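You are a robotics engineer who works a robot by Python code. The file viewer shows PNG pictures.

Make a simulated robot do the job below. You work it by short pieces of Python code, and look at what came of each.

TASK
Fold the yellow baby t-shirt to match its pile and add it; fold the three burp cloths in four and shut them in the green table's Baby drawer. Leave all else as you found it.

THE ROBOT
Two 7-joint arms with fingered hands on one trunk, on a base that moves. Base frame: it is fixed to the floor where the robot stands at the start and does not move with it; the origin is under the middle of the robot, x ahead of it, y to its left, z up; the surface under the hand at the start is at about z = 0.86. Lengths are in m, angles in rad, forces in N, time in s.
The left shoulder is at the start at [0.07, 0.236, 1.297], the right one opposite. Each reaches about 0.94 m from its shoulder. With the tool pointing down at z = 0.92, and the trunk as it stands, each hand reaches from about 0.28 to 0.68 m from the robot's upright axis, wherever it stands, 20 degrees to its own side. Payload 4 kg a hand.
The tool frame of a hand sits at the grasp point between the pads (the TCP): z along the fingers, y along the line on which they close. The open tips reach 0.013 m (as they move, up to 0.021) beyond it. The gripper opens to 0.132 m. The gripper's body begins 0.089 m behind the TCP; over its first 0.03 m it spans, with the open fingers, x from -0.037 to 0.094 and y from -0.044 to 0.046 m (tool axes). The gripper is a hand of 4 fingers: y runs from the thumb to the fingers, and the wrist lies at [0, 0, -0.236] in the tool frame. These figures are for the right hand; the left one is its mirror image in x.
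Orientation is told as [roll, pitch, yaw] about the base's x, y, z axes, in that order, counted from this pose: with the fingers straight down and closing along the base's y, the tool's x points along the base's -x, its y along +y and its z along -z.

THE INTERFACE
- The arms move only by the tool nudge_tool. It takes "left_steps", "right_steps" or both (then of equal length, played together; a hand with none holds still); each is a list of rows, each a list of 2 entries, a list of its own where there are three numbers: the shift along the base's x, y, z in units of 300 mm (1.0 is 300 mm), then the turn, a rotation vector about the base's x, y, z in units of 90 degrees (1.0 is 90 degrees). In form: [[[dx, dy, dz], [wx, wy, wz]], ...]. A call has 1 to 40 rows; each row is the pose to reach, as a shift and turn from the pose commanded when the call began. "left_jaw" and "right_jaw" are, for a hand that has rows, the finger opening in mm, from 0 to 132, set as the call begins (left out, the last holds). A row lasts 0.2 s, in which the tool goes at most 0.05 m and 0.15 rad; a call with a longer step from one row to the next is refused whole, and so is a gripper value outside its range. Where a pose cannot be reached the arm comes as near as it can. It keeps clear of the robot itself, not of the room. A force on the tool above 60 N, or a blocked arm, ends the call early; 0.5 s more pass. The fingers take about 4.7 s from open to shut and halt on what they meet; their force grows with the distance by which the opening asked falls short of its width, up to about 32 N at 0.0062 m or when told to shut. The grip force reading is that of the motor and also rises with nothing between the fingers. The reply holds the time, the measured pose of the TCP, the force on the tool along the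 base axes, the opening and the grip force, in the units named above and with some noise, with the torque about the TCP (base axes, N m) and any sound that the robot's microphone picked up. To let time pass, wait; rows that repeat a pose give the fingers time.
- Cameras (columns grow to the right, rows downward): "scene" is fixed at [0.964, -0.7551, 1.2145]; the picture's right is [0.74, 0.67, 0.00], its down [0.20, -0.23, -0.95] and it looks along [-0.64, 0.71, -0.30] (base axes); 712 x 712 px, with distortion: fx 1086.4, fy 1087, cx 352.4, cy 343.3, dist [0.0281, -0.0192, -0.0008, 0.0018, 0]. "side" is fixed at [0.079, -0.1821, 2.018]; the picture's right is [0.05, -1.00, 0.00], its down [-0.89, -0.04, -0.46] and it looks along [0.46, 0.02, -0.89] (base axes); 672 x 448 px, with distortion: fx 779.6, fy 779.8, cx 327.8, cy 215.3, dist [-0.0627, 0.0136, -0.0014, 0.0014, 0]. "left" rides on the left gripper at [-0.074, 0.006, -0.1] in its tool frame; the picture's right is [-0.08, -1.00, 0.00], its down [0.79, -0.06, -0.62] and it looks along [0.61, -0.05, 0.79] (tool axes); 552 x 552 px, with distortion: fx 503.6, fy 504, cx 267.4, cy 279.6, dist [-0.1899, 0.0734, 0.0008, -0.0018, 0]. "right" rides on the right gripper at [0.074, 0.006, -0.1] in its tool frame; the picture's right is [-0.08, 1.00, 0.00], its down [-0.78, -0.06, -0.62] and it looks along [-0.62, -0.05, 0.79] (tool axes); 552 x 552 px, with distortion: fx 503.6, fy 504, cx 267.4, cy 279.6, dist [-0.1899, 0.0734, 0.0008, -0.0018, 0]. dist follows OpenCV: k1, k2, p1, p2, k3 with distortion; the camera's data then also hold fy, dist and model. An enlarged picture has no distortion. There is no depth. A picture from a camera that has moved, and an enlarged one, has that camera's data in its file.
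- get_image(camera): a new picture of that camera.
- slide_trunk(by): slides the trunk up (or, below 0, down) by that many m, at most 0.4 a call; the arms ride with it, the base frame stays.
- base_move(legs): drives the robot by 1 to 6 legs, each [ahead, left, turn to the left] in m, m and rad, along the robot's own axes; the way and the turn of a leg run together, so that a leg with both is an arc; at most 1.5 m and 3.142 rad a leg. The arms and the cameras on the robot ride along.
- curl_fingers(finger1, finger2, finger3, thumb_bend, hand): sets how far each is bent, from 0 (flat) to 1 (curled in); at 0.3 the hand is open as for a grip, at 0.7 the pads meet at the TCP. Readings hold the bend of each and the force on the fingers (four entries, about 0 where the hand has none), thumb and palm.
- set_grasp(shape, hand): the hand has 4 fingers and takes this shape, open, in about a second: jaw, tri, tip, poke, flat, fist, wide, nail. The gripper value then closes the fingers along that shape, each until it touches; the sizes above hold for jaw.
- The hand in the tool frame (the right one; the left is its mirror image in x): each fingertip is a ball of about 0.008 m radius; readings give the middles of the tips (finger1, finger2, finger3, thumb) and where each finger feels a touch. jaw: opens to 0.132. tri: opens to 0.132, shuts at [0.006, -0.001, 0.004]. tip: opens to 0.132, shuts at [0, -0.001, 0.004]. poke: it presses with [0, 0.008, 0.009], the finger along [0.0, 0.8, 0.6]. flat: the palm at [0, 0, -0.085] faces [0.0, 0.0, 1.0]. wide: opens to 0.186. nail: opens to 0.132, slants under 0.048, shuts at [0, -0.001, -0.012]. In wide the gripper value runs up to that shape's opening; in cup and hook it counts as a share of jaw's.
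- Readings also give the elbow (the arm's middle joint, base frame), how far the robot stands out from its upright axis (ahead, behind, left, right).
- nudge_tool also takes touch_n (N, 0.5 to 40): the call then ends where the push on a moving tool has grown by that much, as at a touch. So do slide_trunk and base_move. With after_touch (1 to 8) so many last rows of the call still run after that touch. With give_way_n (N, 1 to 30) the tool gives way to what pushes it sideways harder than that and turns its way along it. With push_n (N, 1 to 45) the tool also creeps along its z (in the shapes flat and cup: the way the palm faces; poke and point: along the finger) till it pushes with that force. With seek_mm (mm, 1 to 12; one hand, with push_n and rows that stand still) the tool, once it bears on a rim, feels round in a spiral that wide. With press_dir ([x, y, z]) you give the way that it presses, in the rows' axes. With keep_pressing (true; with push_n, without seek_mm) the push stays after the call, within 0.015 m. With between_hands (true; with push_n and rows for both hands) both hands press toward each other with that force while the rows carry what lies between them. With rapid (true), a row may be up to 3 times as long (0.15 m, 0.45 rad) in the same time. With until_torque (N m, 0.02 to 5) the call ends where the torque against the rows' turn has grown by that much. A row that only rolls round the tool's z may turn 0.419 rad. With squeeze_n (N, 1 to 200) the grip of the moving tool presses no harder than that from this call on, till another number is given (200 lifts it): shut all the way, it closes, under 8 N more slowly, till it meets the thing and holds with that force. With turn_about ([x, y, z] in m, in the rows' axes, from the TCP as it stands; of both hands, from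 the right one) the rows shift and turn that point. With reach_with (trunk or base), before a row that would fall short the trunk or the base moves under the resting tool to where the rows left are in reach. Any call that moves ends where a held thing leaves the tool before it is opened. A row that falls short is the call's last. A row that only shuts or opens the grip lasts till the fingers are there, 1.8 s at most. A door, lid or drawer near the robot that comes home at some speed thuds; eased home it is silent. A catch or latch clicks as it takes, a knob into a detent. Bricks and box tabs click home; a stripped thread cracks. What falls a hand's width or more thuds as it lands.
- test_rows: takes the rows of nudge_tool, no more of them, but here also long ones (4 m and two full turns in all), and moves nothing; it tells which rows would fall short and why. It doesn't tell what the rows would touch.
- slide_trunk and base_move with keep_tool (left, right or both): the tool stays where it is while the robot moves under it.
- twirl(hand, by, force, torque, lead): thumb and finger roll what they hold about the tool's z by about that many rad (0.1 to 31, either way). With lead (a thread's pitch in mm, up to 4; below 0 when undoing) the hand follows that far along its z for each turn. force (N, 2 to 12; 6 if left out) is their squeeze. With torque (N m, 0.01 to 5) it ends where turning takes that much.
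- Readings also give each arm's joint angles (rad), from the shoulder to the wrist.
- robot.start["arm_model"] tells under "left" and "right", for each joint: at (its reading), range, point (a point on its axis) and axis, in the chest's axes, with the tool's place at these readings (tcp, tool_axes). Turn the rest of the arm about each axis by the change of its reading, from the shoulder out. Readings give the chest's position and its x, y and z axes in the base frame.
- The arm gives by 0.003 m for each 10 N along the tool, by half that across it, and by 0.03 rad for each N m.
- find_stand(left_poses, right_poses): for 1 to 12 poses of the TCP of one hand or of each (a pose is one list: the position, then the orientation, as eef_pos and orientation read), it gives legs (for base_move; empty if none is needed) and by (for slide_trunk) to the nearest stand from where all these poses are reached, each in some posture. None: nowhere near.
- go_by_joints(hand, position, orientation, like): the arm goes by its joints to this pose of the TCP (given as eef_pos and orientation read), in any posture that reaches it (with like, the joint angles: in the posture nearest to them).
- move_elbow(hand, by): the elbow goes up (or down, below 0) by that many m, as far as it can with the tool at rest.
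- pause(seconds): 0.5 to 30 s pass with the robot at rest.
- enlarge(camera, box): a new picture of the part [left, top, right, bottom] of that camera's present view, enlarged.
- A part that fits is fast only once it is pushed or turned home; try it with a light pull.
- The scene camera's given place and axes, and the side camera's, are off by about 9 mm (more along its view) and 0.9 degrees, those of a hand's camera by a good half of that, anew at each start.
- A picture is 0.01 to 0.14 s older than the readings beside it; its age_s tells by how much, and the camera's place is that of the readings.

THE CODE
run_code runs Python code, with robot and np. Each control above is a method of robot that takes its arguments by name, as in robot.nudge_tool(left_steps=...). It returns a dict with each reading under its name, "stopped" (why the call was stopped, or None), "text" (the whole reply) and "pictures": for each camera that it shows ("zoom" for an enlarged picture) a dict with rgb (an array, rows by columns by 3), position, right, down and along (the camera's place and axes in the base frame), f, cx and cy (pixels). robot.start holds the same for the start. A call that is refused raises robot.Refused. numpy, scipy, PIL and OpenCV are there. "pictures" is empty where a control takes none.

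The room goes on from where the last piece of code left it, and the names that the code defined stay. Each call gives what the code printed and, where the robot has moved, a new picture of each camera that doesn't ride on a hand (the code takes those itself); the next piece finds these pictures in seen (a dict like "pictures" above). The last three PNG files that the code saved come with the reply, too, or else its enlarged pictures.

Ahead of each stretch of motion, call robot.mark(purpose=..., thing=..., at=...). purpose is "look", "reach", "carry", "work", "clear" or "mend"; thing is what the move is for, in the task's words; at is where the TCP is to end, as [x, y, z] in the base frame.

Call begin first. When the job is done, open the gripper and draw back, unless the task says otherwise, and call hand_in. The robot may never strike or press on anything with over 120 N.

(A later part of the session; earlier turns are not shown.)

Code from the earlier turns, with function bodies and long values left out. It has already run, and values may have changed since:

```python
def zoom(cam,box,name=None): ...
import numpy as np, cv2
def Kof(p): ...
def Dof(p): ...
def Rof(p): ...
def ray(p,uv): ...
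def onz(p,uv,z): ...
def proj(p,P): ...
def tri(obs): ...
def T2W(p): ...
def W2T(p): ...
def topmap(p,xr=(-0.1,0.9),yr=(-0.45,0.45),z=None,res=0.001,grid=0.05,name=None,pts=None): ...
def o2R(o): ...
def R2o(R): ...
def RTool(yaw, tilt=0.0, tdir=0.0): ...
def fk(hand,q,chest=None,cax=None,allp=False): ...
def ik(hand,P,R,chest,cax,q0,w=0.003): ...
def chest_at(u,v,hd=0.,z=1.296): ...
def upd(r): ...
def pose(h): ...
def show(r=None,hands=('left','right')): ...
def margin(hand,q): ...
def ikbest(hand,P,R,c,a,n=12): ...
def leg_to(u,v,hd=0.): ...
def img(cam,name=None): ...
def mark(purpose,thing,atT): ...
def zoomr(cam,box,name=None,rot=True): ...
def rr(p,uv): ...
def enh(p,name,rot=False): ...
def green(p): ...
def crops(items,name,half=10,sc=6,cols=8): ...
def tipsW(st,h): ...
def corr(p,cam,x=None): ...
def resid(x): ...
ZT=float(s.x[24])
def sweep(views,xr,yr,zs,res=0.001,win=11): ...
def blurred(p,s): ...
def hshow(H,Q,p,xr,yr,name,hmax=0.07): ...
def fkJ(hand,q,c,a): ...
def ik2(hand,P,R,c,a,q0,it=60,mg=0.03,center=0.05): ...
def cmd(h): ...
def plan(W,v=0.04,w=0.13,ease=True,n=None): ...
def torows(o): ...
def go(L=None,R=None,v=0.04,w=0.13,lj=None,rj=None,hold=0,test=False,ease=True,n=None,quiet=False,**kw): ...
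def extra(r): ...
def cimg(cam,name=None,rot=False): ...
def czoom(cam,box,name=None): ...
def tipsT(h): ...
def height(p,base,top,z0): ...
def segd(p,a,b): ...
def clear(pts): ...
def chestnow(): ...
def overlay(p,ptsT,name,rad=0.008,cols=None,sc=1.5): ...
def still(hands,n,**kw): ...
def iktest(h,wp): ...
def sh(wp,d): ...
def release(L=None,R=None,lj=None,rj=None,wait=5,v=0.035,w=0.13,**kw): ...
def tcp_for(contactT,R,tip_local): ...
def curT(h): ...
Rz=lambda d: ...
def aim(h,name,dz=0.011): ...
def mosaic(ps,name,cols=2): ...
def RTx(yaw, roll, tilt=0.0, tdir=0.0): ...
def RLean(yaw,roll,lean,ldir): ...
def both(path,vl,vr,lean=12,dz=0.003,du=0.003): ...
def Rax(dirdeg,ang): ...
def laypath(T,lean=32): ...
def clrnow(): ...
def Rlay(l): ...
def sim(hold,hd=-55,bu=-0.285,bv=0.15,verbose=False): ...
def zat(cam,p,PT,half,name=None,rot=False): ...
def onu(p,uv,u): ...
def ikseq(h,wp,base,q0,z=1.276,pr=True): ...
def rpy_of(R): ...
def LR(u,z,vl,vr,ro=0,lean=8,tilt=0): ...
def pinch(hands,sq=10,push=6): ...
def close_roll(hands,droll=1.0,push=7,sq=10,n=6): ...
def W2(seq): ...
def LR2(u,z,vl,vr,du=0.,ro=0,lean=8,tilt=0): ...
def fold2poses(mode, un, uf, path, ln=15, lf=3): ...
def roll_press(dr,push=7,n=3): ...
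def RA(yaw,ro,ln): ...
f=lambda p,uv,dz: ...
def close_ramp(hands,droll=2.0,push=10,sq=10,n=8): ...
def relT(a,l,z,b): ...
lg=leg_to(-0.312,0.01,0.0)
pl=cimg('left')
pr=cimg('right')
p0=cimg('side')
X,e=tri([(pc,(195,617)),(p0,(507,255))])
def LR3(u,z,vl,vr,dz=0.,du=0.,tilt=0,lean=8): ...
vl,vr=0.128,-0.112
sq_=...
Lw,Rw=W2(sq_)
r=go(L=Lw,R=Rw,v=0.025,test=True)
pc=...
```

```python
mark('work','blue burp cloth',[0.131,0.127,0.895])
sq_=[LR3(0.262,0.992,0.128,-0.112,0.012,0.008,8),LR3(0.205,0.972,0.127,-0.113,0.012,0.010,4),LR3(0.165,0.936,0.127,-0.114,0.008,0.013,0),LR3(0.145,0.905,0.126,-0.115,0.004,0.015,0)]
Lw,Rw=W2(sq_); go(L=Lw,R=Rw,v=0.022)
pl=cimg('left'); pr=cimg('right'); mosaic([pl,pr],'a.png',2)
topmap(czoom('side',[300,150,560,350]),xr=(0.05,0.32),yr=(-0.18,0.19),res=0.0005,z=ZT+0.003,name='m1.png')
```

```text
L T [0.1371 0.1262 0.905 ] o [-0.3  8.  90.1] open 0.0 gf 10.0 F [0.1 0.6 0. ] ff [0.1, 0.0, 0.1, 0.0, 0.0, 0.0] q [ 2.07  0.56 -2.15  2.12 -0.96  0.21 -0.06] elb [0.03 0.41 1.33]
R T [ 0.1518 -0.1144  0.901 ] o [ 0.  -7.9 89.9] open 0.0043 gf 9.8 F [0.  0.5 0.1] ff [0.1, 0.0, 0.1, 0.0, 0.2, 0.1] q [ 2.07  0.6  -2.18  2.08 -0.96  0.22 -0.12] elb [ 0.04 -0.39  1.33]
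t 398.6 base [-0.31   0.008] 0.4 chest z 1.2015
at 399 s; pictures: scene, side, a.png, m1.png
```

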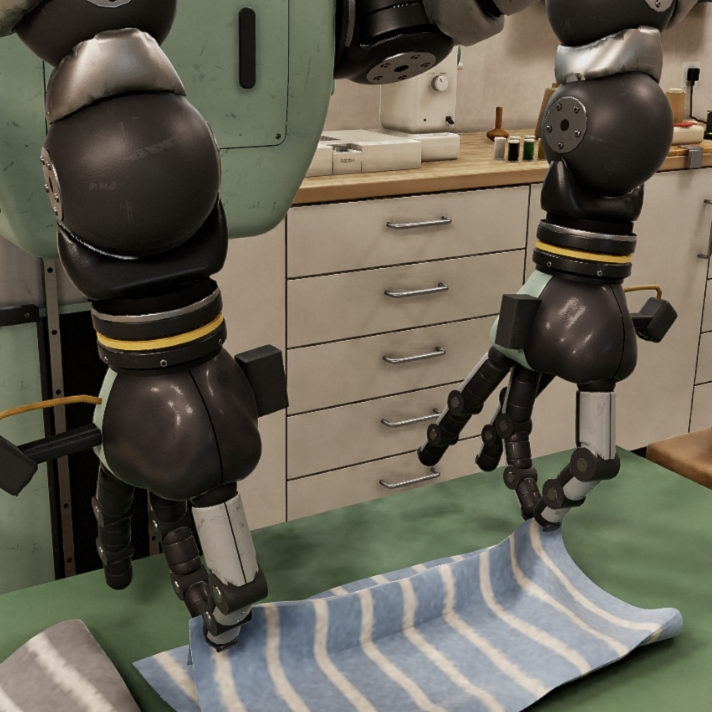

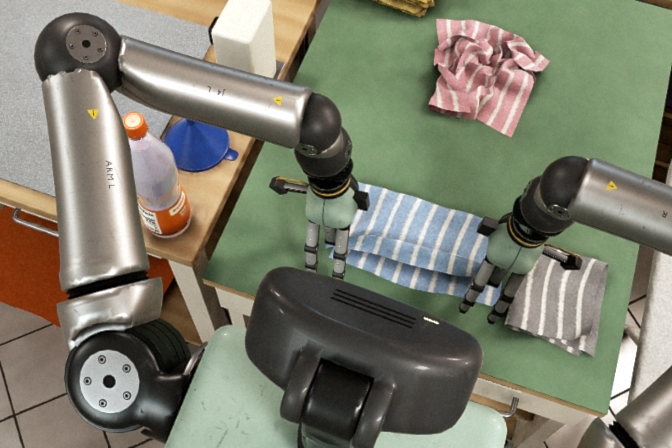

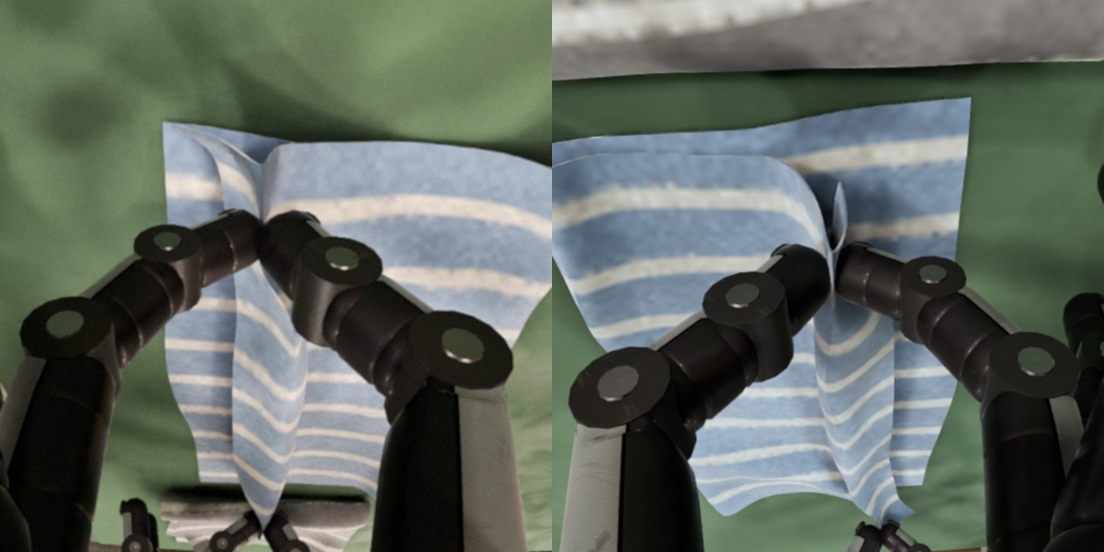

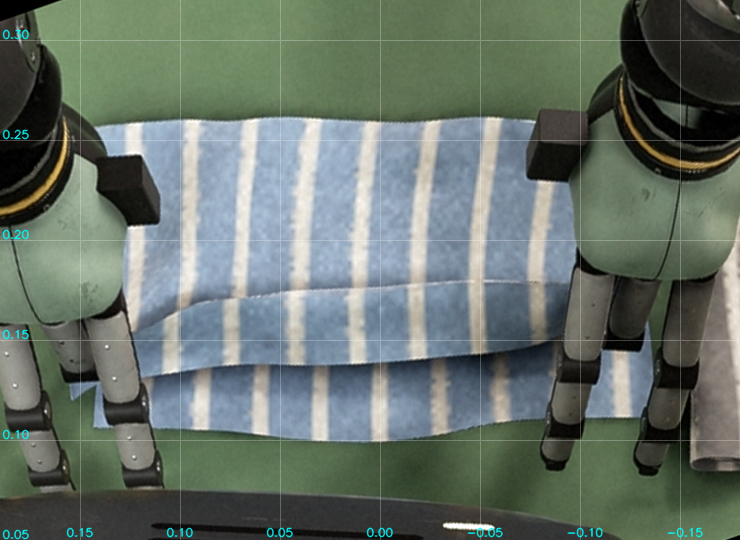

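```python
RL_,RR_=RLean(90,0,8,-90),RLean(90,0,8,90)
go(L=[([0.135,0.118,0.903],RL_),([0.137,0.116,0.891],RL_)],R=[([0.148,-0.123,0.899],RR_),([0.150,-0.125,0.885],RR_)],v=0.008)
pl=cimg('left'); pr=cimg('right')
release(L=[([0.123,0.116,0.891],RL_)],R=[([0.137,-0.125,0.885],RR_)],lj=30,rj=30,wait=0,v=0.003)
pl2=cimg('left'); pr2=cimg('right'); mosaic([pl,pr,pl2,pr2],'a.png',2)
topmap(czoom('side',[300,150,560,350]),xr=(0.05,0.32),yr=(-0.18,0.19),res=0.0005,z=ZT+0.003,name='m1.png')
```

```text
L T [0.1369 0.1156 0.891 ] o [-0.3  8.  90.1] open 0.0 gf 9.9 F [0.5 0.  0.1] ff [0.0, 0.0, 0.0, 0.0, 0.1, 0.1] q [ 2.03  0.52 -2.15  2.1  -0.95  0.18 -0.05] elb [0.04 0.4  1.32]
R T [ 0.1501 -0.1257  0.885 ] o [ 0.  -7.9 90. ] open 0.0043 gf 10.0 F [-0.1  0.4 -0.1] ff [0.0, 0.0, 0.1, 0.1, 0.0, 0.1] q [ 2.04  0.62 -2.2   2.09 -0.95  0.18 -0.16] elb [ 0.04 -0.4   1.32]
t 401.5 base [-0.31   0.009] 0.4 chest z 1.2015
L T [0.1233 0.1163 0.8914] o [ 0.2  7.8 89.7] open 0.0304 gf 0.1 F [0.3 0.5 0.1] ff [0.0, 0.0, 0.1, 0.0, 0.1, 0.0] q [ 2.03  0.53 -2.14  2.14 -0.96  0.18 -0.03] elb [0.04 0.41 1.33]
R T [ 0.1373 -0.1246  0.885 ] o [-0.2 -8.3 90. ] open 0.0304 gf 0.1 F [0.1 0.3 0.1] ff [0.0, 0.0, 0.1, 0.0, 0.0, 0.1] q [ 2.06  0.63 -2.22  2.14 -0.94  0.17 -0.13] elb [ 0.03 -0.4   1.32]
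t 403.2 base [-0.31   0.008] 0.4 chest z 1.2008
left joints allow a turn about the tool's z of: [2.967, -3.142]
right joints allow a turn about the tool's z of: [3.142, -2.967]
at 403 s; pictures: scene, side, a.png, m1.png
```

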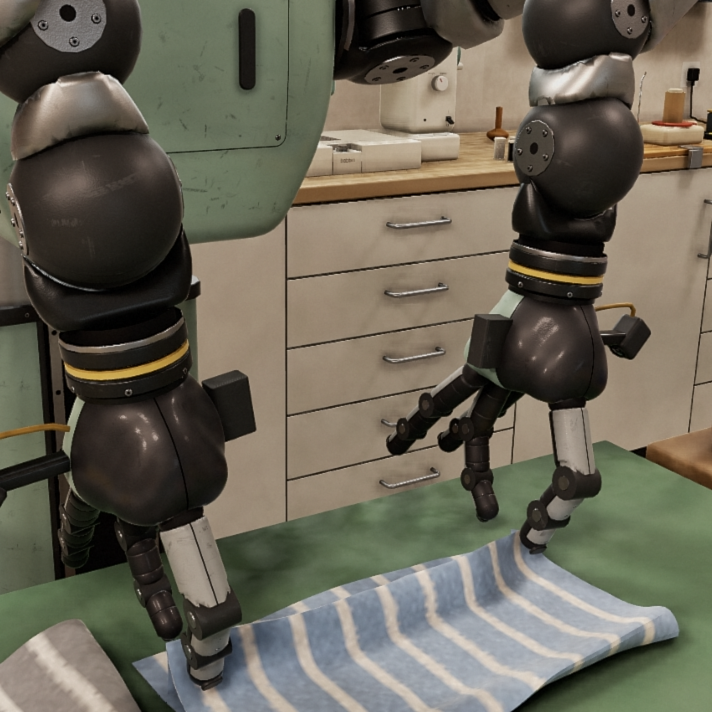

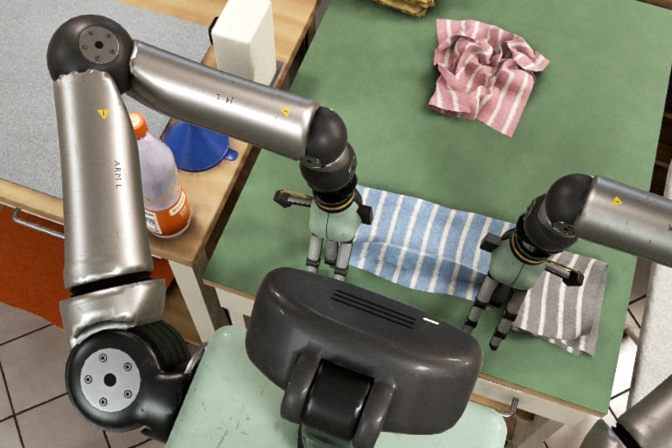

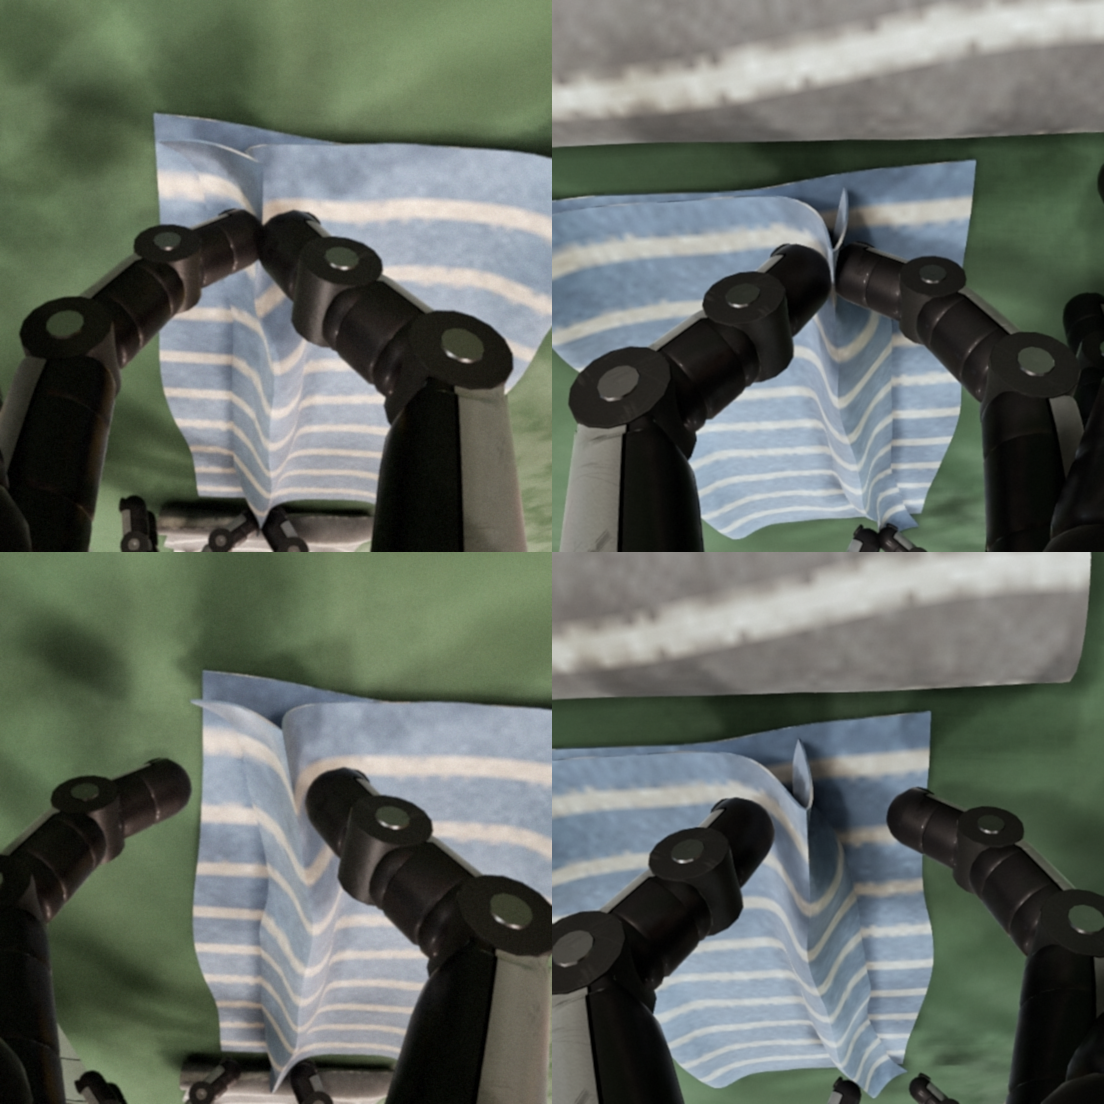

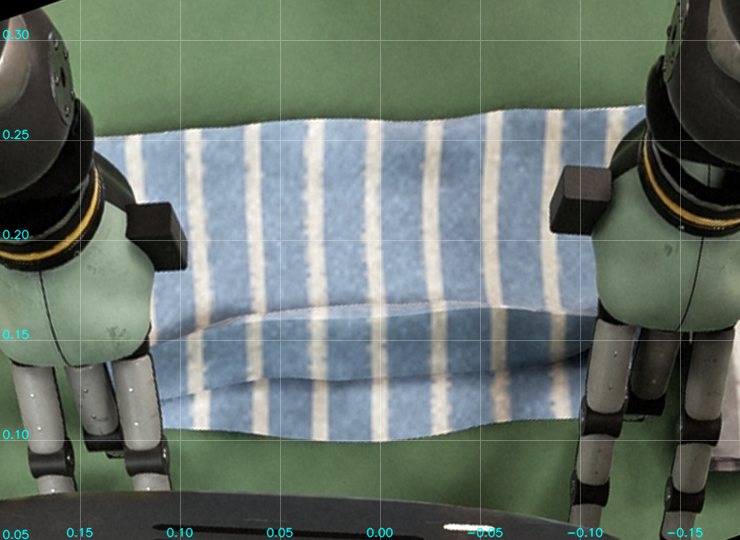

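```python
mark('work','blue burp cloth',[0.115,0.14,0.879])
RL_,RR_=RLean(90,1.5,8,-90),RLean(90,1.5,8,90)
Lw=[([0.126,0.112,0.908],RL_),([0.136,0.066,0.908],RL_),([0.136,0.058,0.893],RL_),([0.128,0.060,0.8795],RL_)]
Rw=[([0.139,-0.120,0.903],RR_),([0.142,-0.058,0.905],RR_),([0.142,-0.050,0.890],RR_),([0.134,-0.052,0.8755],RR_)]
go(L=Lw,R=Rw,v=0.018)
pl=cimg('left'); pr=cimg('right'); pc=cimg('scene'); mosaic([pl,pr],'a.png',2)
```

```text
L T [0.1277 0.0597 0.8794] o [ 1.6  8.2 89.9] open 0.0304 gf 0.2 F [0.4 0.1 0.6] ff [0.1, 0.0, 0.1, 0.0, 0.1, 0.1] q [ 1.97  0.38 -2.09  2.03 -0.94  0.19  0.04] elb [0.07 0.35 1.32]
R T [ 0.1334 -0.0518  0.8755] o [ 1.6 -8.  90.1] open 0.0304 gf 0.1 F [0.1 0.4 0. ] ff [0.0, 0.0, 0.1, 0.0, 0.1, 0.0] q [ 1.99  0.43 -2.14  2.05 -0.92  0.19  0.01] elb [ 0.07 -0.34  1.32]
t 405.4 base [-0.31   0.009] 0.4 chest z 1.2002
at 405 s; pictures: scene, side, a.png
```

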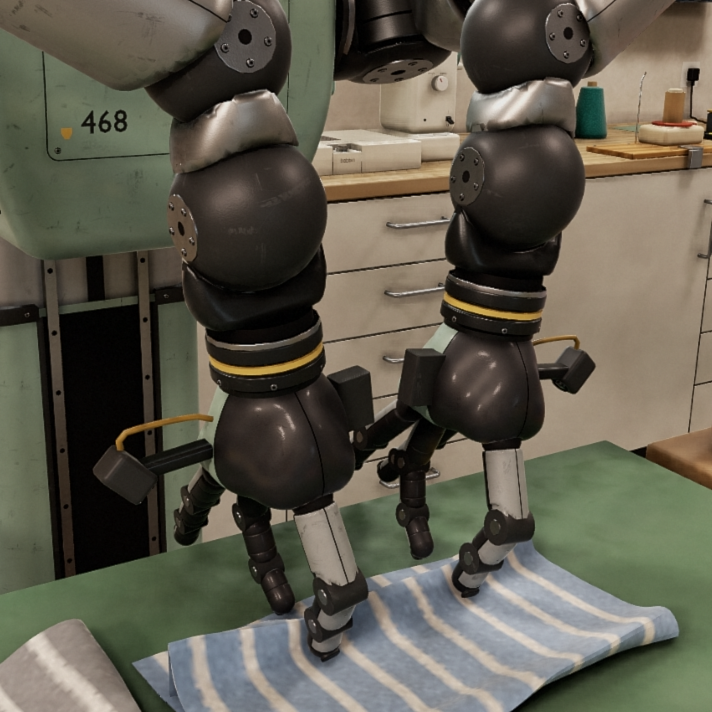

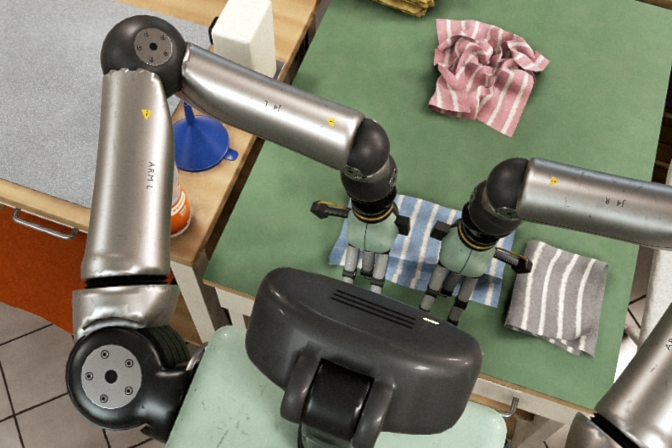

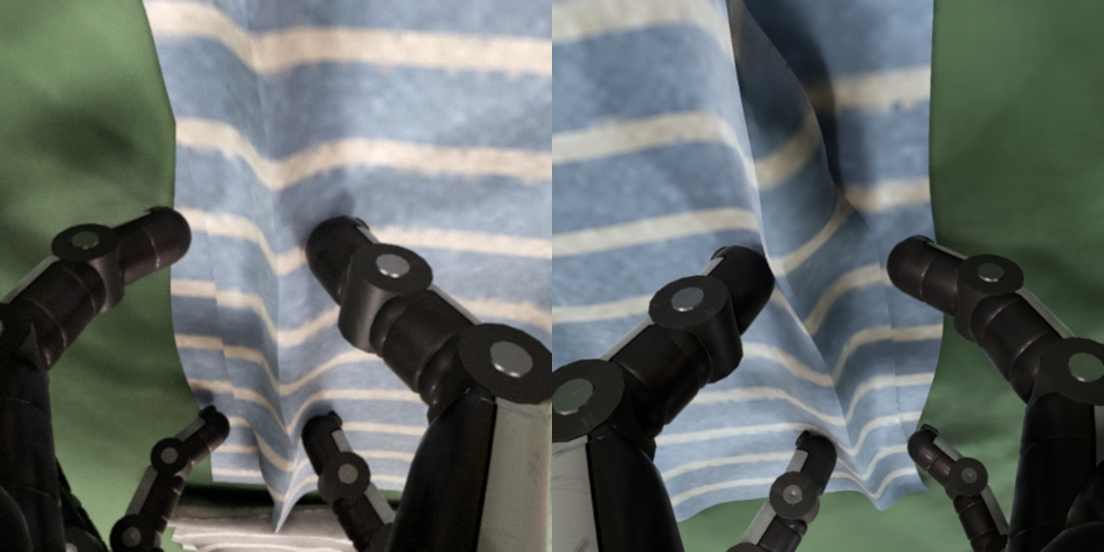

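```python
mark('reach','blue burp cloth',[0.24,0.003,0.876])
Lw=[([0.131,0.066,0.915],RA(88,1,8)),([0.19,0.07,0.935],RA(55,0,7)),([0.235,0.025,0.925],RA(18,0,6)),([0.238,0.005,0.908],RA(0,0,6))]
Rw=[([0.135,-0.058,0.912],RA(88,1,-8)),([0.118,-0.05,0.93],RA(55,0,-7)),([0.118,-0.012,0.922],RA(18,0,-6)),([0.122,0.005,0.904],RA(0,0,-6))]
iktest('left',Lw); iktest('right',Rw)
r=go(L=Lw,R=Rw,v=0.03,test=True)
if 'every row' in r['text']:
    go(L=Lw,R=Rw,v=0.03,lj=30,rj=30)
    pl=aim('left','a.png'); pr=aim('right','b.png')
```

```text
l [0.131 0.066 0.915] err 0.0 0.0 [ 2.04  0.4  -2.07  2.04 -0.97  0.27  0.01] mg 0.48 elb [0.06 0.36 1.34] clr 0.145
l [0.19  0.07  0.935] err 0.0 0.0 [ 2.1   0.29 -2.17  1.78 -0.95  0.49 -0.7 ] mg 0.4 elb [0.06 0.33 1.36] clr 0.173
l [0.235 0.025 0.925] err 0.0 0.0 [ 2.06  0.03 -2.24  1.46 -0.95  0.65 -1.4 ] mg 0.33 elb [0.07 0.24 1.34] clr 0.2
l [0.238 0.005 0.908] err 0.0 0.0 [ 2.   -0.05 -2.24  1.36 -0.99  0.66 -1.72] mg 0.33 elb [0.08 0.21 1.33] clr 0.205
r [ 0.135 -0.058  0.912] err 0.0 0.0 [ 2.06  0.47 -2.11  2.07 -0.96  0.25  0.05] mg 0.44 elb [ 0.05 -0.35  1.34] clr 0.433
r [ 0.118 -0.05   0.93 ] err 0.0 0.0 [ 2.07  0.45 -2.02  2.17 -1.05  0.17  0.75] mg 0.34 elb [ 0.05 -0.34  1.35] clr 0.418
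r [ 0.118 -0.012  0.922] err 0.0 0.0 [ 2.02  0.28 -1.95  2.1  -1.14  0.14  1.48] mg 0.33 elb [ 0.08 -0.29  1.34] clr 0.364
r [0.122 0.005 0.904] err 0.0 0.0 [ 1.99  0.19 -1.97  2.03 -1.14  0.13  1.81] mg 0.33 elb [ 0.08 -0.26  1.33] clr 0.336
15 rows: every row is in reach
left fingertips at the last pose, as now bent (base frame): [[0.741, -0.243, 0.917], [0.695, -0.312, 0.903], [0.698, -0.229, 0.923], [0.682, -0.358, 0.905]]
right fingertips at the last pose, as now bent (base frame): [[0.584, -0.196, 0.913], [0.585, -0.279, 0.899], [0.628, -0.209, 0.918], [0.571, -0.325, 0.9]]
L T [0.2385 0.0048 0.9081] o [0.  6.1 0.1] open 0.0304 gf 0.1 F [-0.1  0.5  0.1] ff [0.1, 0.0, 0.0, 0.0, 0.0, 0.0] q [ 2.05 -0.06 -2.3   1.4  -0.9   0.69 -1.66] elb [0.07 0.21 1.34]
R T [0.1219 0.005  0.9036] o [-0.2 -5.8  0.2] open 0.0304 gf 0.1 F [0.  0.5 0.1] ff [0.0, 0.0, 0.0, 0.0, 0.0, 0.0] q [ 1.96  0.19 -1.94  2.03 -1.18  0.12  1.81] elb [ 0.09 -0.26  1.32]
t 409.0 base [-0.31   0.009] 0.4 chest z 1.1999
at 409 s; pictures: scene, side, a.png, b.png
```

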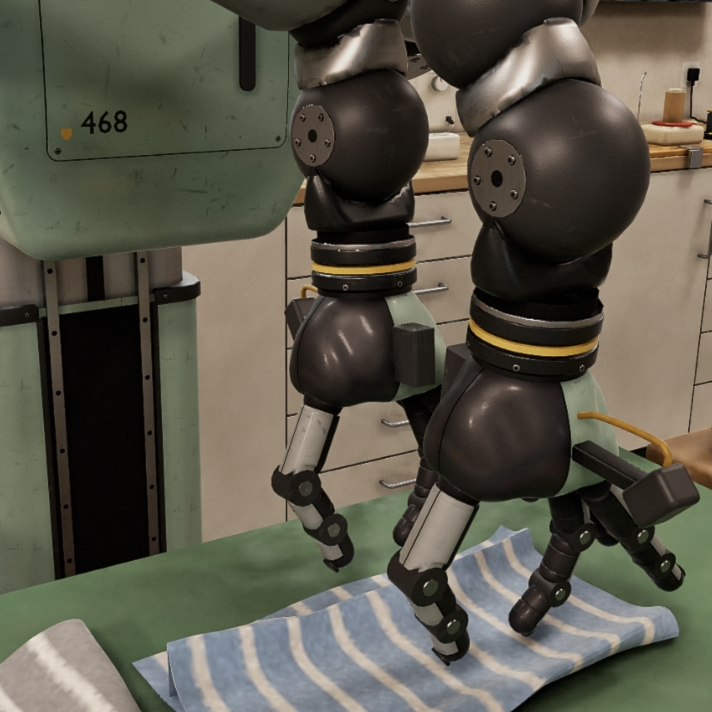

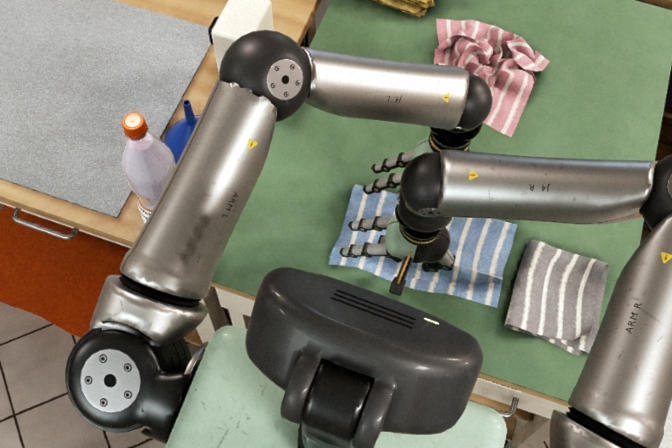

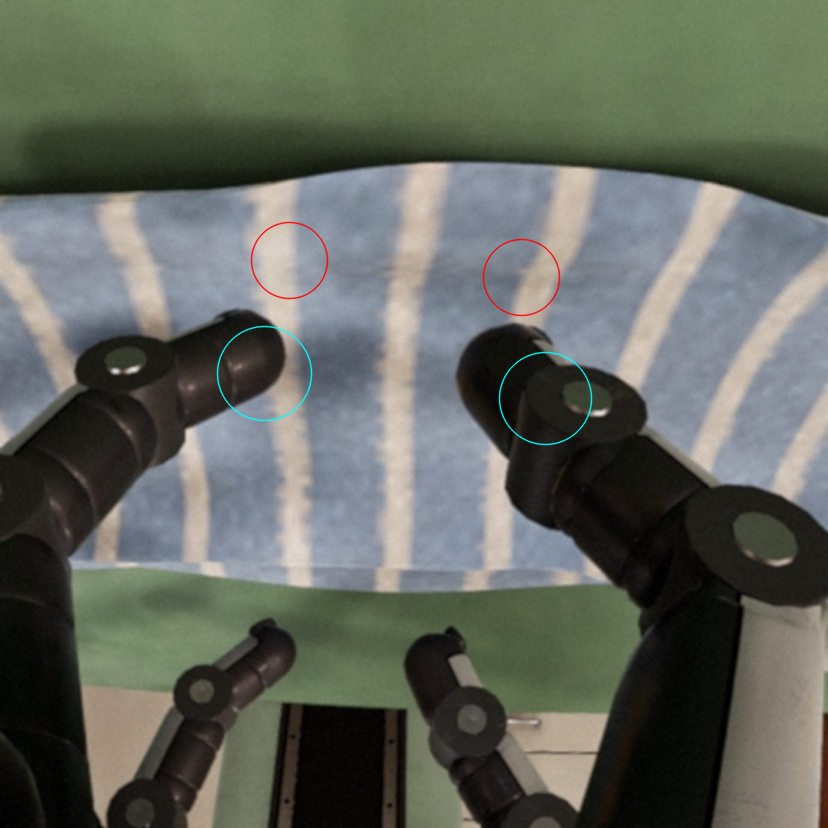

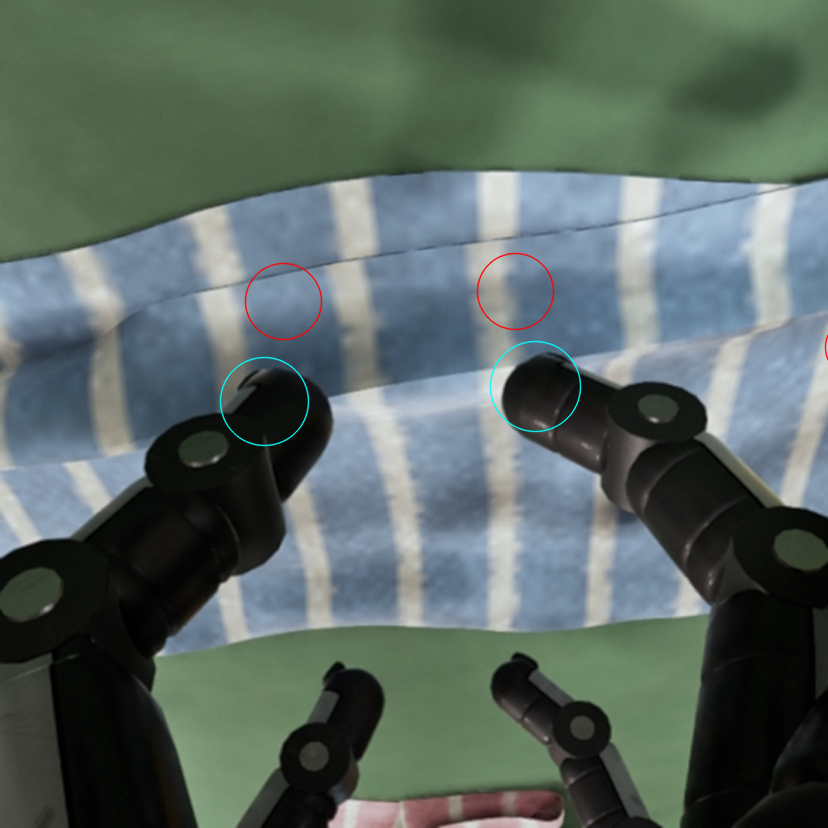

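```python
RF,RN=RA(0,0.2,7),RA(0,0.2,-6)
go(L=[([0.241,0.002,0.893],RF),([0.241,0.002,0.879],RF)],R=[([0.131,-0.003,0.894],RN),([0.130,-0.003,0.875],RN)],v=0.01,quiet=True)
still(('left','right'),4,push_n=10)
pl0=cimg('left'); pr0=cimg('right')
close_ramp(('left','right'),0.7,n=9)
pL=curT('left'); pR=curT('right')
mark('work','blue burp cloth',[0.27,0.0,1.03])
go(L=[(list(pL+[0,0,0.035]),RA(0,0,7))],R=[(list(pR+[0,0,0.035]),RA(0,0,-7))],v=0.015)
pl=cimg('left'); pr=cimg('right'); mosaic([pl0,pr0,pl,pr],'a.png',2)
```

```text
L T [0.2399 0.0019 0.8761] o [0.1 6.6 0.2] open 0.031 gf 0.1 F [ 1.   0.4 10.6] ff [0.0, 0.0, 0.0, 0.0, 0.1, 0.0] q [ 1.95 -0.07 -2.28  1.34 -0.94  0.64 -1.71] elb [0.08 0.2  1.31]
R T [ 0.1305 -0.0032  0.873 ] o [-0.1 -6.1 -0.3] open 0.0314 gf 0.2 F [-1.1 -0.8 11.5] ff [0.1, 0.0, 0.1, 0.0, 0.0, 0.0] q [ 1.9   0.2  -1.99  2.   -1.15  0.05  1.78] elb [ 0.09 -0.26  1.3 ]
t 411.6 base [-0.31   0.008] 0.4 chest z 1.2008
left joints allow a turn about the tool's z of: [1.571, -4.887]
right joints allow a turn about the tool's z of: [1.222, -4.887]
L T [2.404e-01 5.000e-04 8.750e-01] o [0.6 6.8 0.2] open 0.0109 gf 9.7 F [-0.5 -0.8  7.1] ff [0.0, 0.1, 0.0, 0.0, 0.3, 0.0] q [ 1.95 -0.09 -2.29  1.32 -0.95  0.65 -1.71] elb [0.08 0.2  1.31]
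R T [ 0.1308 -0.003   0.8733] o [ 0.8 -6.3 -0.4] open 0.0007 gf 9.8 F [0.2 0.4 9.7] ff [0.0, 0.0, 0.0, 0.0, 0.1, 0.0] q [ 1.9   0.22 -1.98  2.01 -1.14  0.04  1.78] elb [ 0.09 -0.27  1.3 ]
t 413.9 base [-0.31   0.009] 0.4 chest z 1.2006
L T [0.2402 0.0017 0.9066] o [ 0.4  7.2 -0.3] open 0.0069 gf 9.8 F [-0.4  0.6  0.2] ff [0.0, 0.1, 0.1, 0.0, 0.0, 0.0] q [ 1.98 -0.06 -2.22  1.33 -1.04  0.67 -1.76] elb [0.08 0.21 1.32]
R T [ 0.131  -0.0031  0.905 ] o [ 0.4 -6.7 -0. ] open 0.0007 gf 10.2 F [0.4 0.2 0. ] ff [0.0, 0.0, 0.1, 0.1, 0.1, 0.1] q [ 1.96  0.23 -1.94  2.04 -1.18  0.1   1.79] elb [ 0.08 -0.27  1.32]
t 415.3 base [-0.31   0.009] 0.4 chest z 1.2002
at 415 s; pictures: scene, side, a.png
```

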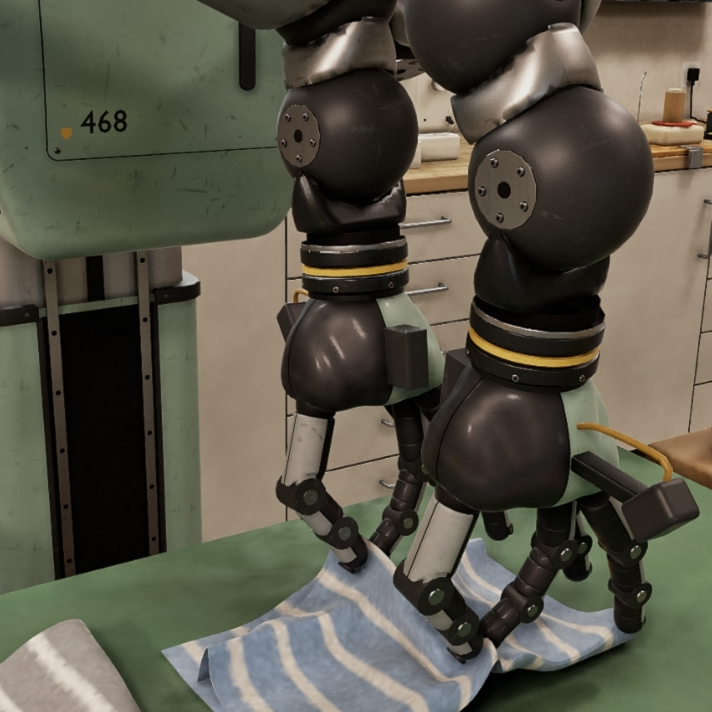

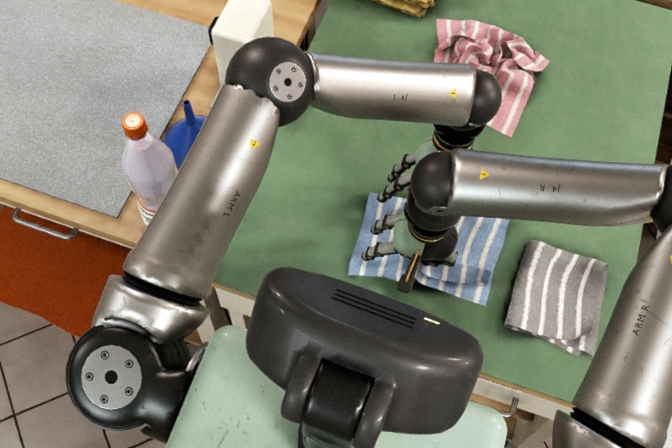

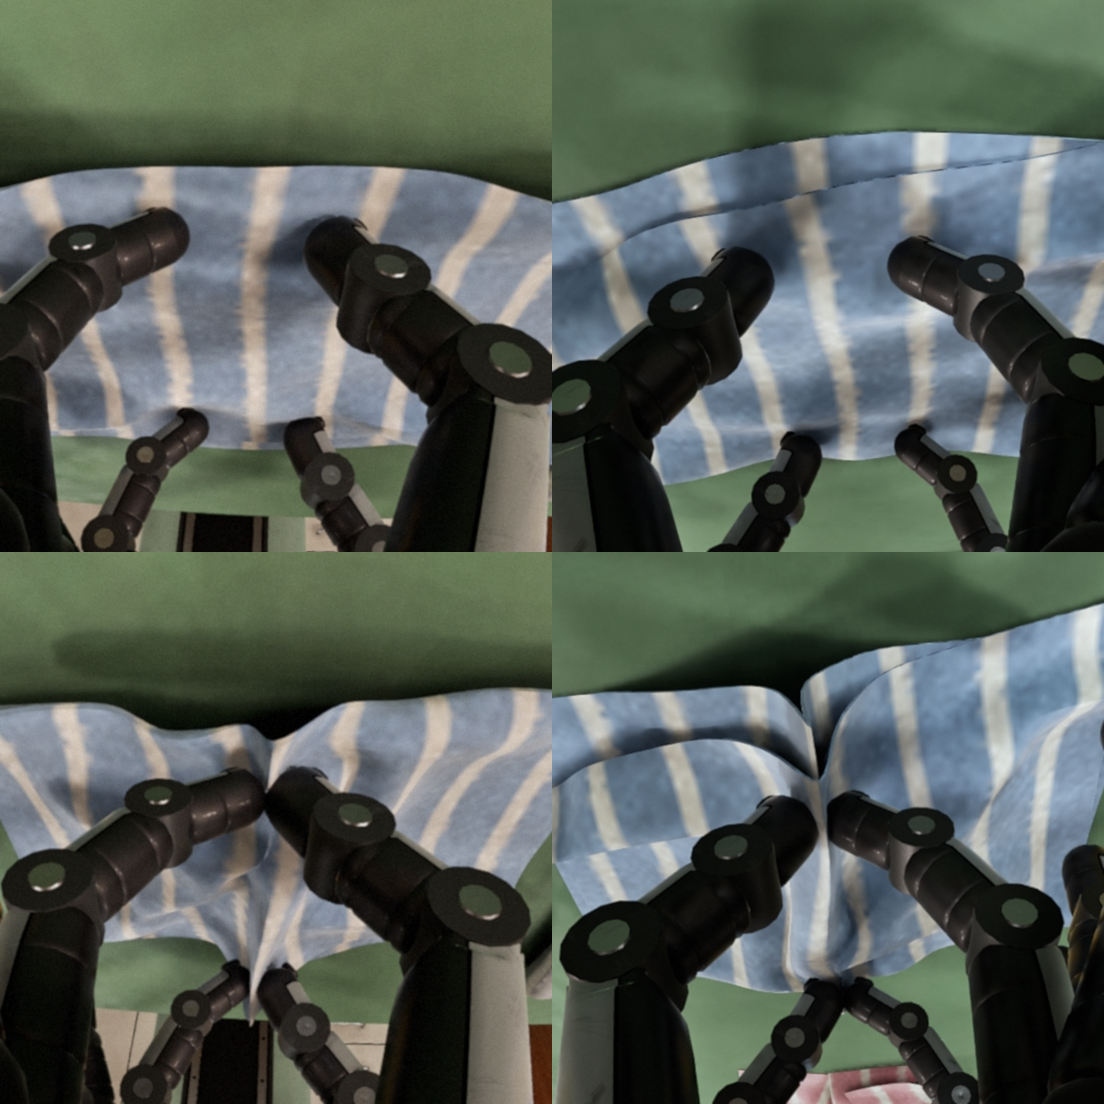

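```python
def pair(c,yaw,sp,z,ro=0,ln=7,dz=0.003):
    d=np.array([np.cos(np.radians(yaw)),np.sin(np.radians(yaw))])*sp/2
    return ([c[0]+d[0],c[1]+d[1],z+dz/2],RA(yaw,ro,ln)),([c[0]-d[0],c[1]-d[1],z-dz/2],RA(yaw,ro,-ln))
sq_=[pair((0.187,0.0),0,0.112,0.96),pair((0.195,-0.003),8,0.113,1.02),pair((0.24,-0.03),50,0.113,1.045),pair((0.29,-0.055),90,0.113,1.04)]
Lw,Rw=W2(sq_); r=go(L=Lw,R=Rw,v=0.028,test=True)
if 'every row' in r['text']:
    go(L=Lw,R=Rw,v=0.028,hold=2)
    pl=cimg('left'); pr=cimg('right'); mosaic([pl,pr],'a.png',2)
```

```text
17 rows: every row is in reach
left fingertips at the last pose, as now bent (base frame): [[0.67, -0.308, 1.035], [0.734, -0.351, 1.038], [0.657, -0.352, 1.04], [0.751, -0.356, 1.039]]
right fingertips at the last pose, as now bent (base frame): [[0.624, -0.46, 1.031], [0.7, -0.458, 1.032], [0.638, -0.417, 1.036], [0.718, -0.464, 1.035]]
L T [0.289  0.0012 1.042 ] o [ 0.2  6.9 90.2] open 0.0066 gf 10.2 F [ 0.2 -0.6 -0.1] ff [0.0, 0.1, 0.1, 0.0, 0.1, 0.1] q [ 2.1   0.05 -2.    1.22 -1.25  0.68 -0.39] elb [0.06 0.24 1.36]
R T [ 0.2902 -0.1119  1.0372] o [ 0.  -7.2 90.4] open 0.0003 gf 10.1 F [0.  1.6 0. ] ff [0.0, 0.1, 0.0, 0.0, 0.0, 0.1] q [ 2.25  0.35 -2.25  1.49 -1.06  0.71 -0.43] elb [ 0.04 -0.32  1.4 ]
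t 420.8 base [-0.31   0.008] 0.4 chest z 1.2005
at 421 s; pictures: scene, side, a.png
```

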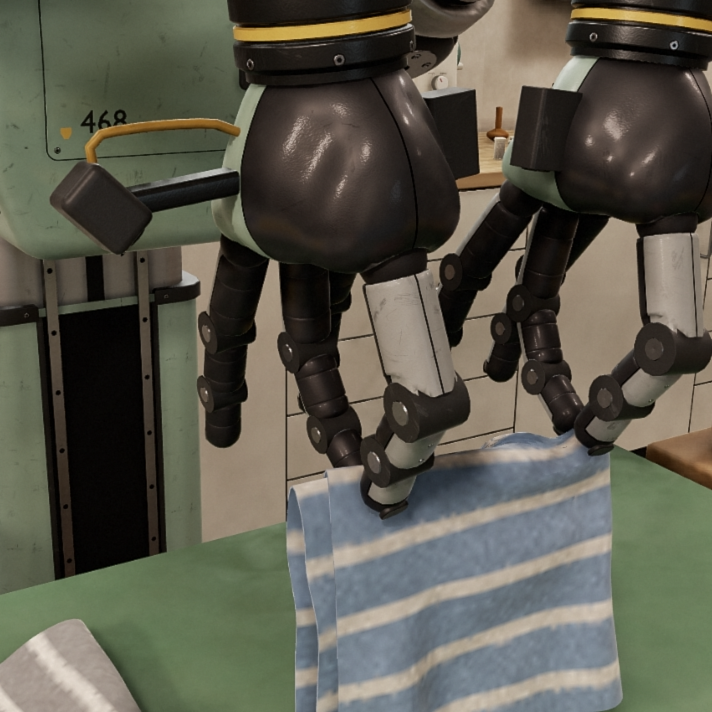

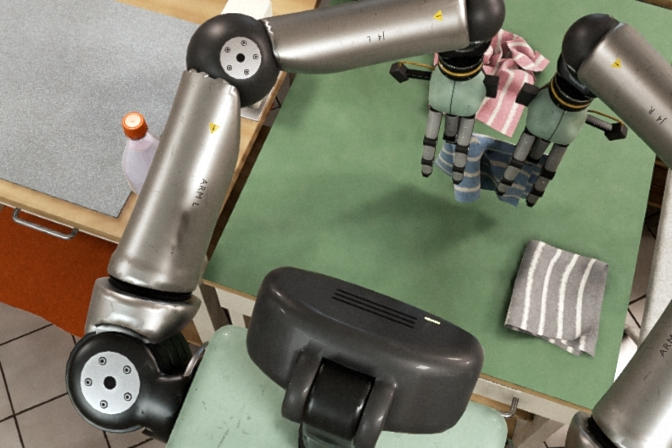

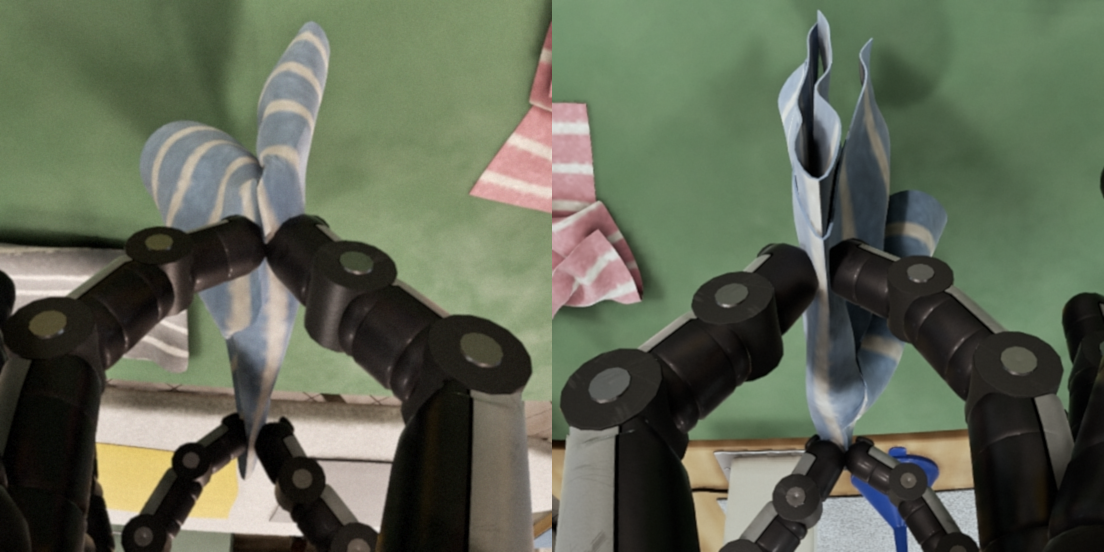

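```python
z1=czoom('side',[420,120,555,230],'a.png'); z2=czoom('scene',[260,400,660,712],'b.png')
```

```text
at 421 s; pictures: a.png, b.png
```

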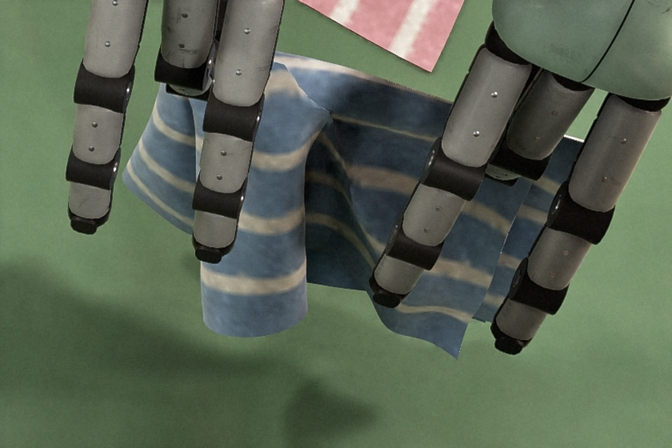

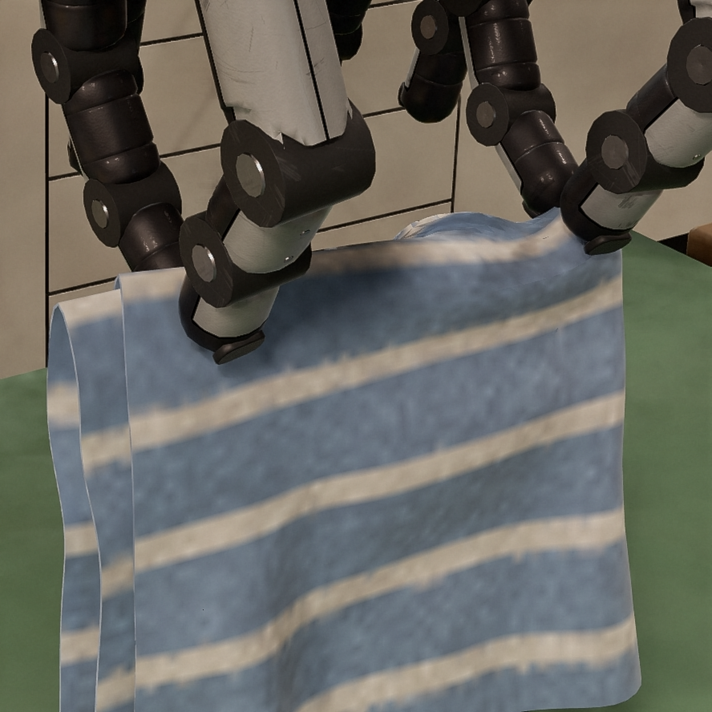

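```python
pl=cimg('left'); pr=cimg('right')
t=lambda obs: (np.round(W2T(tri(obs)[0]),3), np.round(tri(obs)[1][0],4))
print('near tube end',t([(z1,(225,333)),(pl,(160,128))]))
print('far tube end',t([(z1,(124,180)),(pl,(312,22))]))
print('near open corner',t([(z1,(458,358)),(pr,(871-552,38))]))
print('far open corner',t([(z1,(487,322)),(pr,(820-552,10))]))
zl=czoom('left',[120,0,380,260],'a.png'); zr=czoom('right',[190,0,450,260],'b.png')
```

```text
near tube end (array([ 0.242, -0.032,  0.92 ]), np.float64(0.002))
far tube end (array([0.305, 0.023, 0.911]), np.float64(0.0015))
near open corner (array([ 0.268, -0.125,  0.91 ]), np.float64(0.0016))
far open corner (array([ 0.29 , -0.135,  0.903]), np.float64(0.0038))
at 421 s; pictures: a.png, b.png
```

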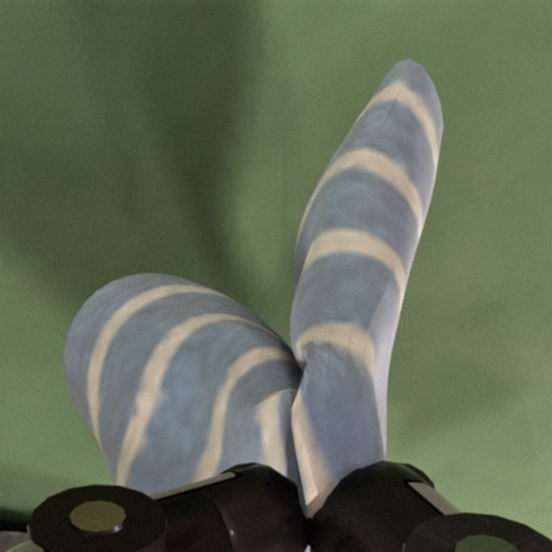

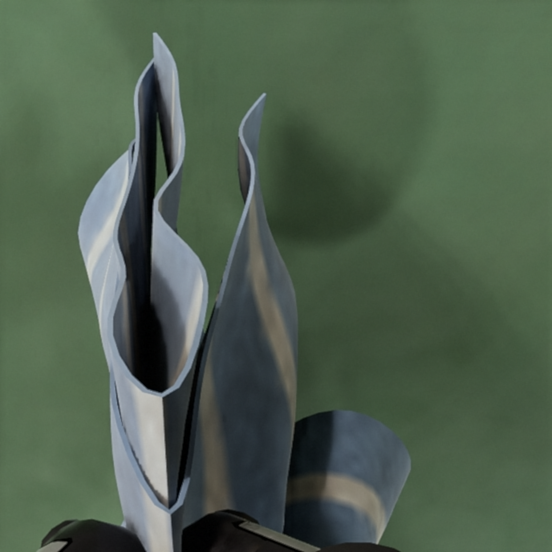

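```python
mark('work','blue burp cloth',[0.18,0.11,0.888])
sq_=[pair((0.245,-0.10),135,0.112,1.04,0),pair((0.195,-0.125),176,0.112,1.022,0),pair((0.18,-0.10),180,0.112,1.006,2),pair((0.18,-0.035),180,0.112,0.989,5),pair((0.18,0.03),180,0.112,0.955,8),pair((0.18,0.078),180,0.112,0.918,10),pair((0.18,0.105),180,0.112,0.893,10)]
Lw,Rw=W2(sq_); iktest('left',Lw); iktest('right',Rw); r=go(L=Lw,R=Rw,v=0.024,test=True)
```

```text
l [ 0.205 -0.06   1.042] err 0.0 0.0 [ 2.19  0.01 -1.92  1.55 -1.14  0.54  0.79] mg 0.33 elb [0.05 0.23 1.39] clr 0.236
l [ 0.139 -0.121  1.024] err 0.0 0.0 [ 2.23 -0.18 -1.86  1.59 -1.15  0.52  1.73] mg 0.22 elb [0.03 0.16 1.4 ] clr 0.266
l [ 0.124 -0.1    1.008] err 0.0 0.0 [ 2.19 -0.09 -1.84  1.73 -1.14  0.43  1.86] mg 0.31 elb [0.04 0.19 1.39] clr 0.251
l [ 0.124 -0.035  0.99 ] err 0.0 0.0 [ 2.15  0.13 -1.87  1.96 -1.09  0.31  1.85] mg 0.38 elb [0.05 0.27 1.38] clr 0.215
l [0.124 0.03  0.956] err 0.0 0.0 [ 2.1   0.34 -1.95  2.13 -1.03  0.18  1.78] mg 0.39 elb [0.05 0.34 1.36] clr 0.173
l [0.124 0.078 0.92 ] err 0.0 0.0 [ 2.04  0.49 -2.03  2.2  -0.98  0.06  1.66] mg 0.31 elb [0.05 0.39 1.33] clr 0.138
l [0.124 0.105 0.894] err 0.0 0.0 [ 2.    0.57 -2.08  2.22 -0.97  0.    1.58] mg 0.29 elb [0.04 0.42 1.31] clr 0.111
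r [ 0.285 -0.14   1.038] err 0.0 0.0 [ 2.22  0.31 -2.29  1.39 -1.18  0.81 -1.35] mg 0.28 elb [ 0.04 -0.3   1.39] clr 0.524
r [ 0.251 -0.129  1.02 ] err 0.0 0.0 [ 2.24  0.29 -2.29  1.51 -1.18  0.78 -1.96] mg 0.28 elb [ 0.04 -0.3   1.39] clr 0.493
r [ 0.236 -0.1    1.004] err 0.0 0.0 [ 2.22  0.23 -2.26  1.55 -1.16  0.74 -1.93] mg 0.3 elb [ 0.05 -0.27  1.39] clr 0.454
r [ 0.236 -0.035  0.988] err 0.0 0.0 [ 2.17  0.03 -2.25  1.43 -1.15  0.78 -1.85] mg 0.32 elb [ 0.06 -0.21  1.38] clr 0.378
r [0.236 0.03  0.954] err 0.0 0.0 [ 2.07 -0.18 -2.26  1.24 -1.17  0.81 -1.82] mg 0.22 elb [ 0.07 -0.13  1.35] clr 0.295
r [0.236 0.078 0.917] err 0.0001 0.0 [ 1.95 -0.37 -2.31  0.99 -1.24  0.84 -1.88] mg 0.03 elb [ 0.06 -0.07  1.3 ] clr 0.231
r [0.236 0.105 0.892] err 0.0082 0.03 [ 1.79 -0.37 -2.1   0.85 -1.44  0.6  -2.  ] mg 0.03 elb [ 0.07 -0.07  1.25] clr 0.212
25 rows: right hand would fall short: row 24, 25 (row 24: joint 2, 5 at its end (1 is at the shoulder); short by 0.007 m and 0.0 rad; no clear posture reaches the last pose from here; it does with the base 0.071 m ahead and 0.071 to the left; it does with the tool turned by [0.122, -0.227, 0.017] rad about the base axes; with reach_with the robot looks for a place from which the rows are in reach)
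left fingertips at the last pose, as now bent (base frame): [[0.564, -0.271, 0.9], [0.608, -0.208, 0.891], [0.608, -0.284, 0.906], [0.613, -0.192, 0.89]]
right fingertips at the last pose, as now bent (base frame): [[0.716, -0.319, 0.899], [0.713, -0.243, 0.887], [0.673, -0.304, 0.904], [0.718, -0.226, 0.887]]
at 421 s; pictures: scene, side
```

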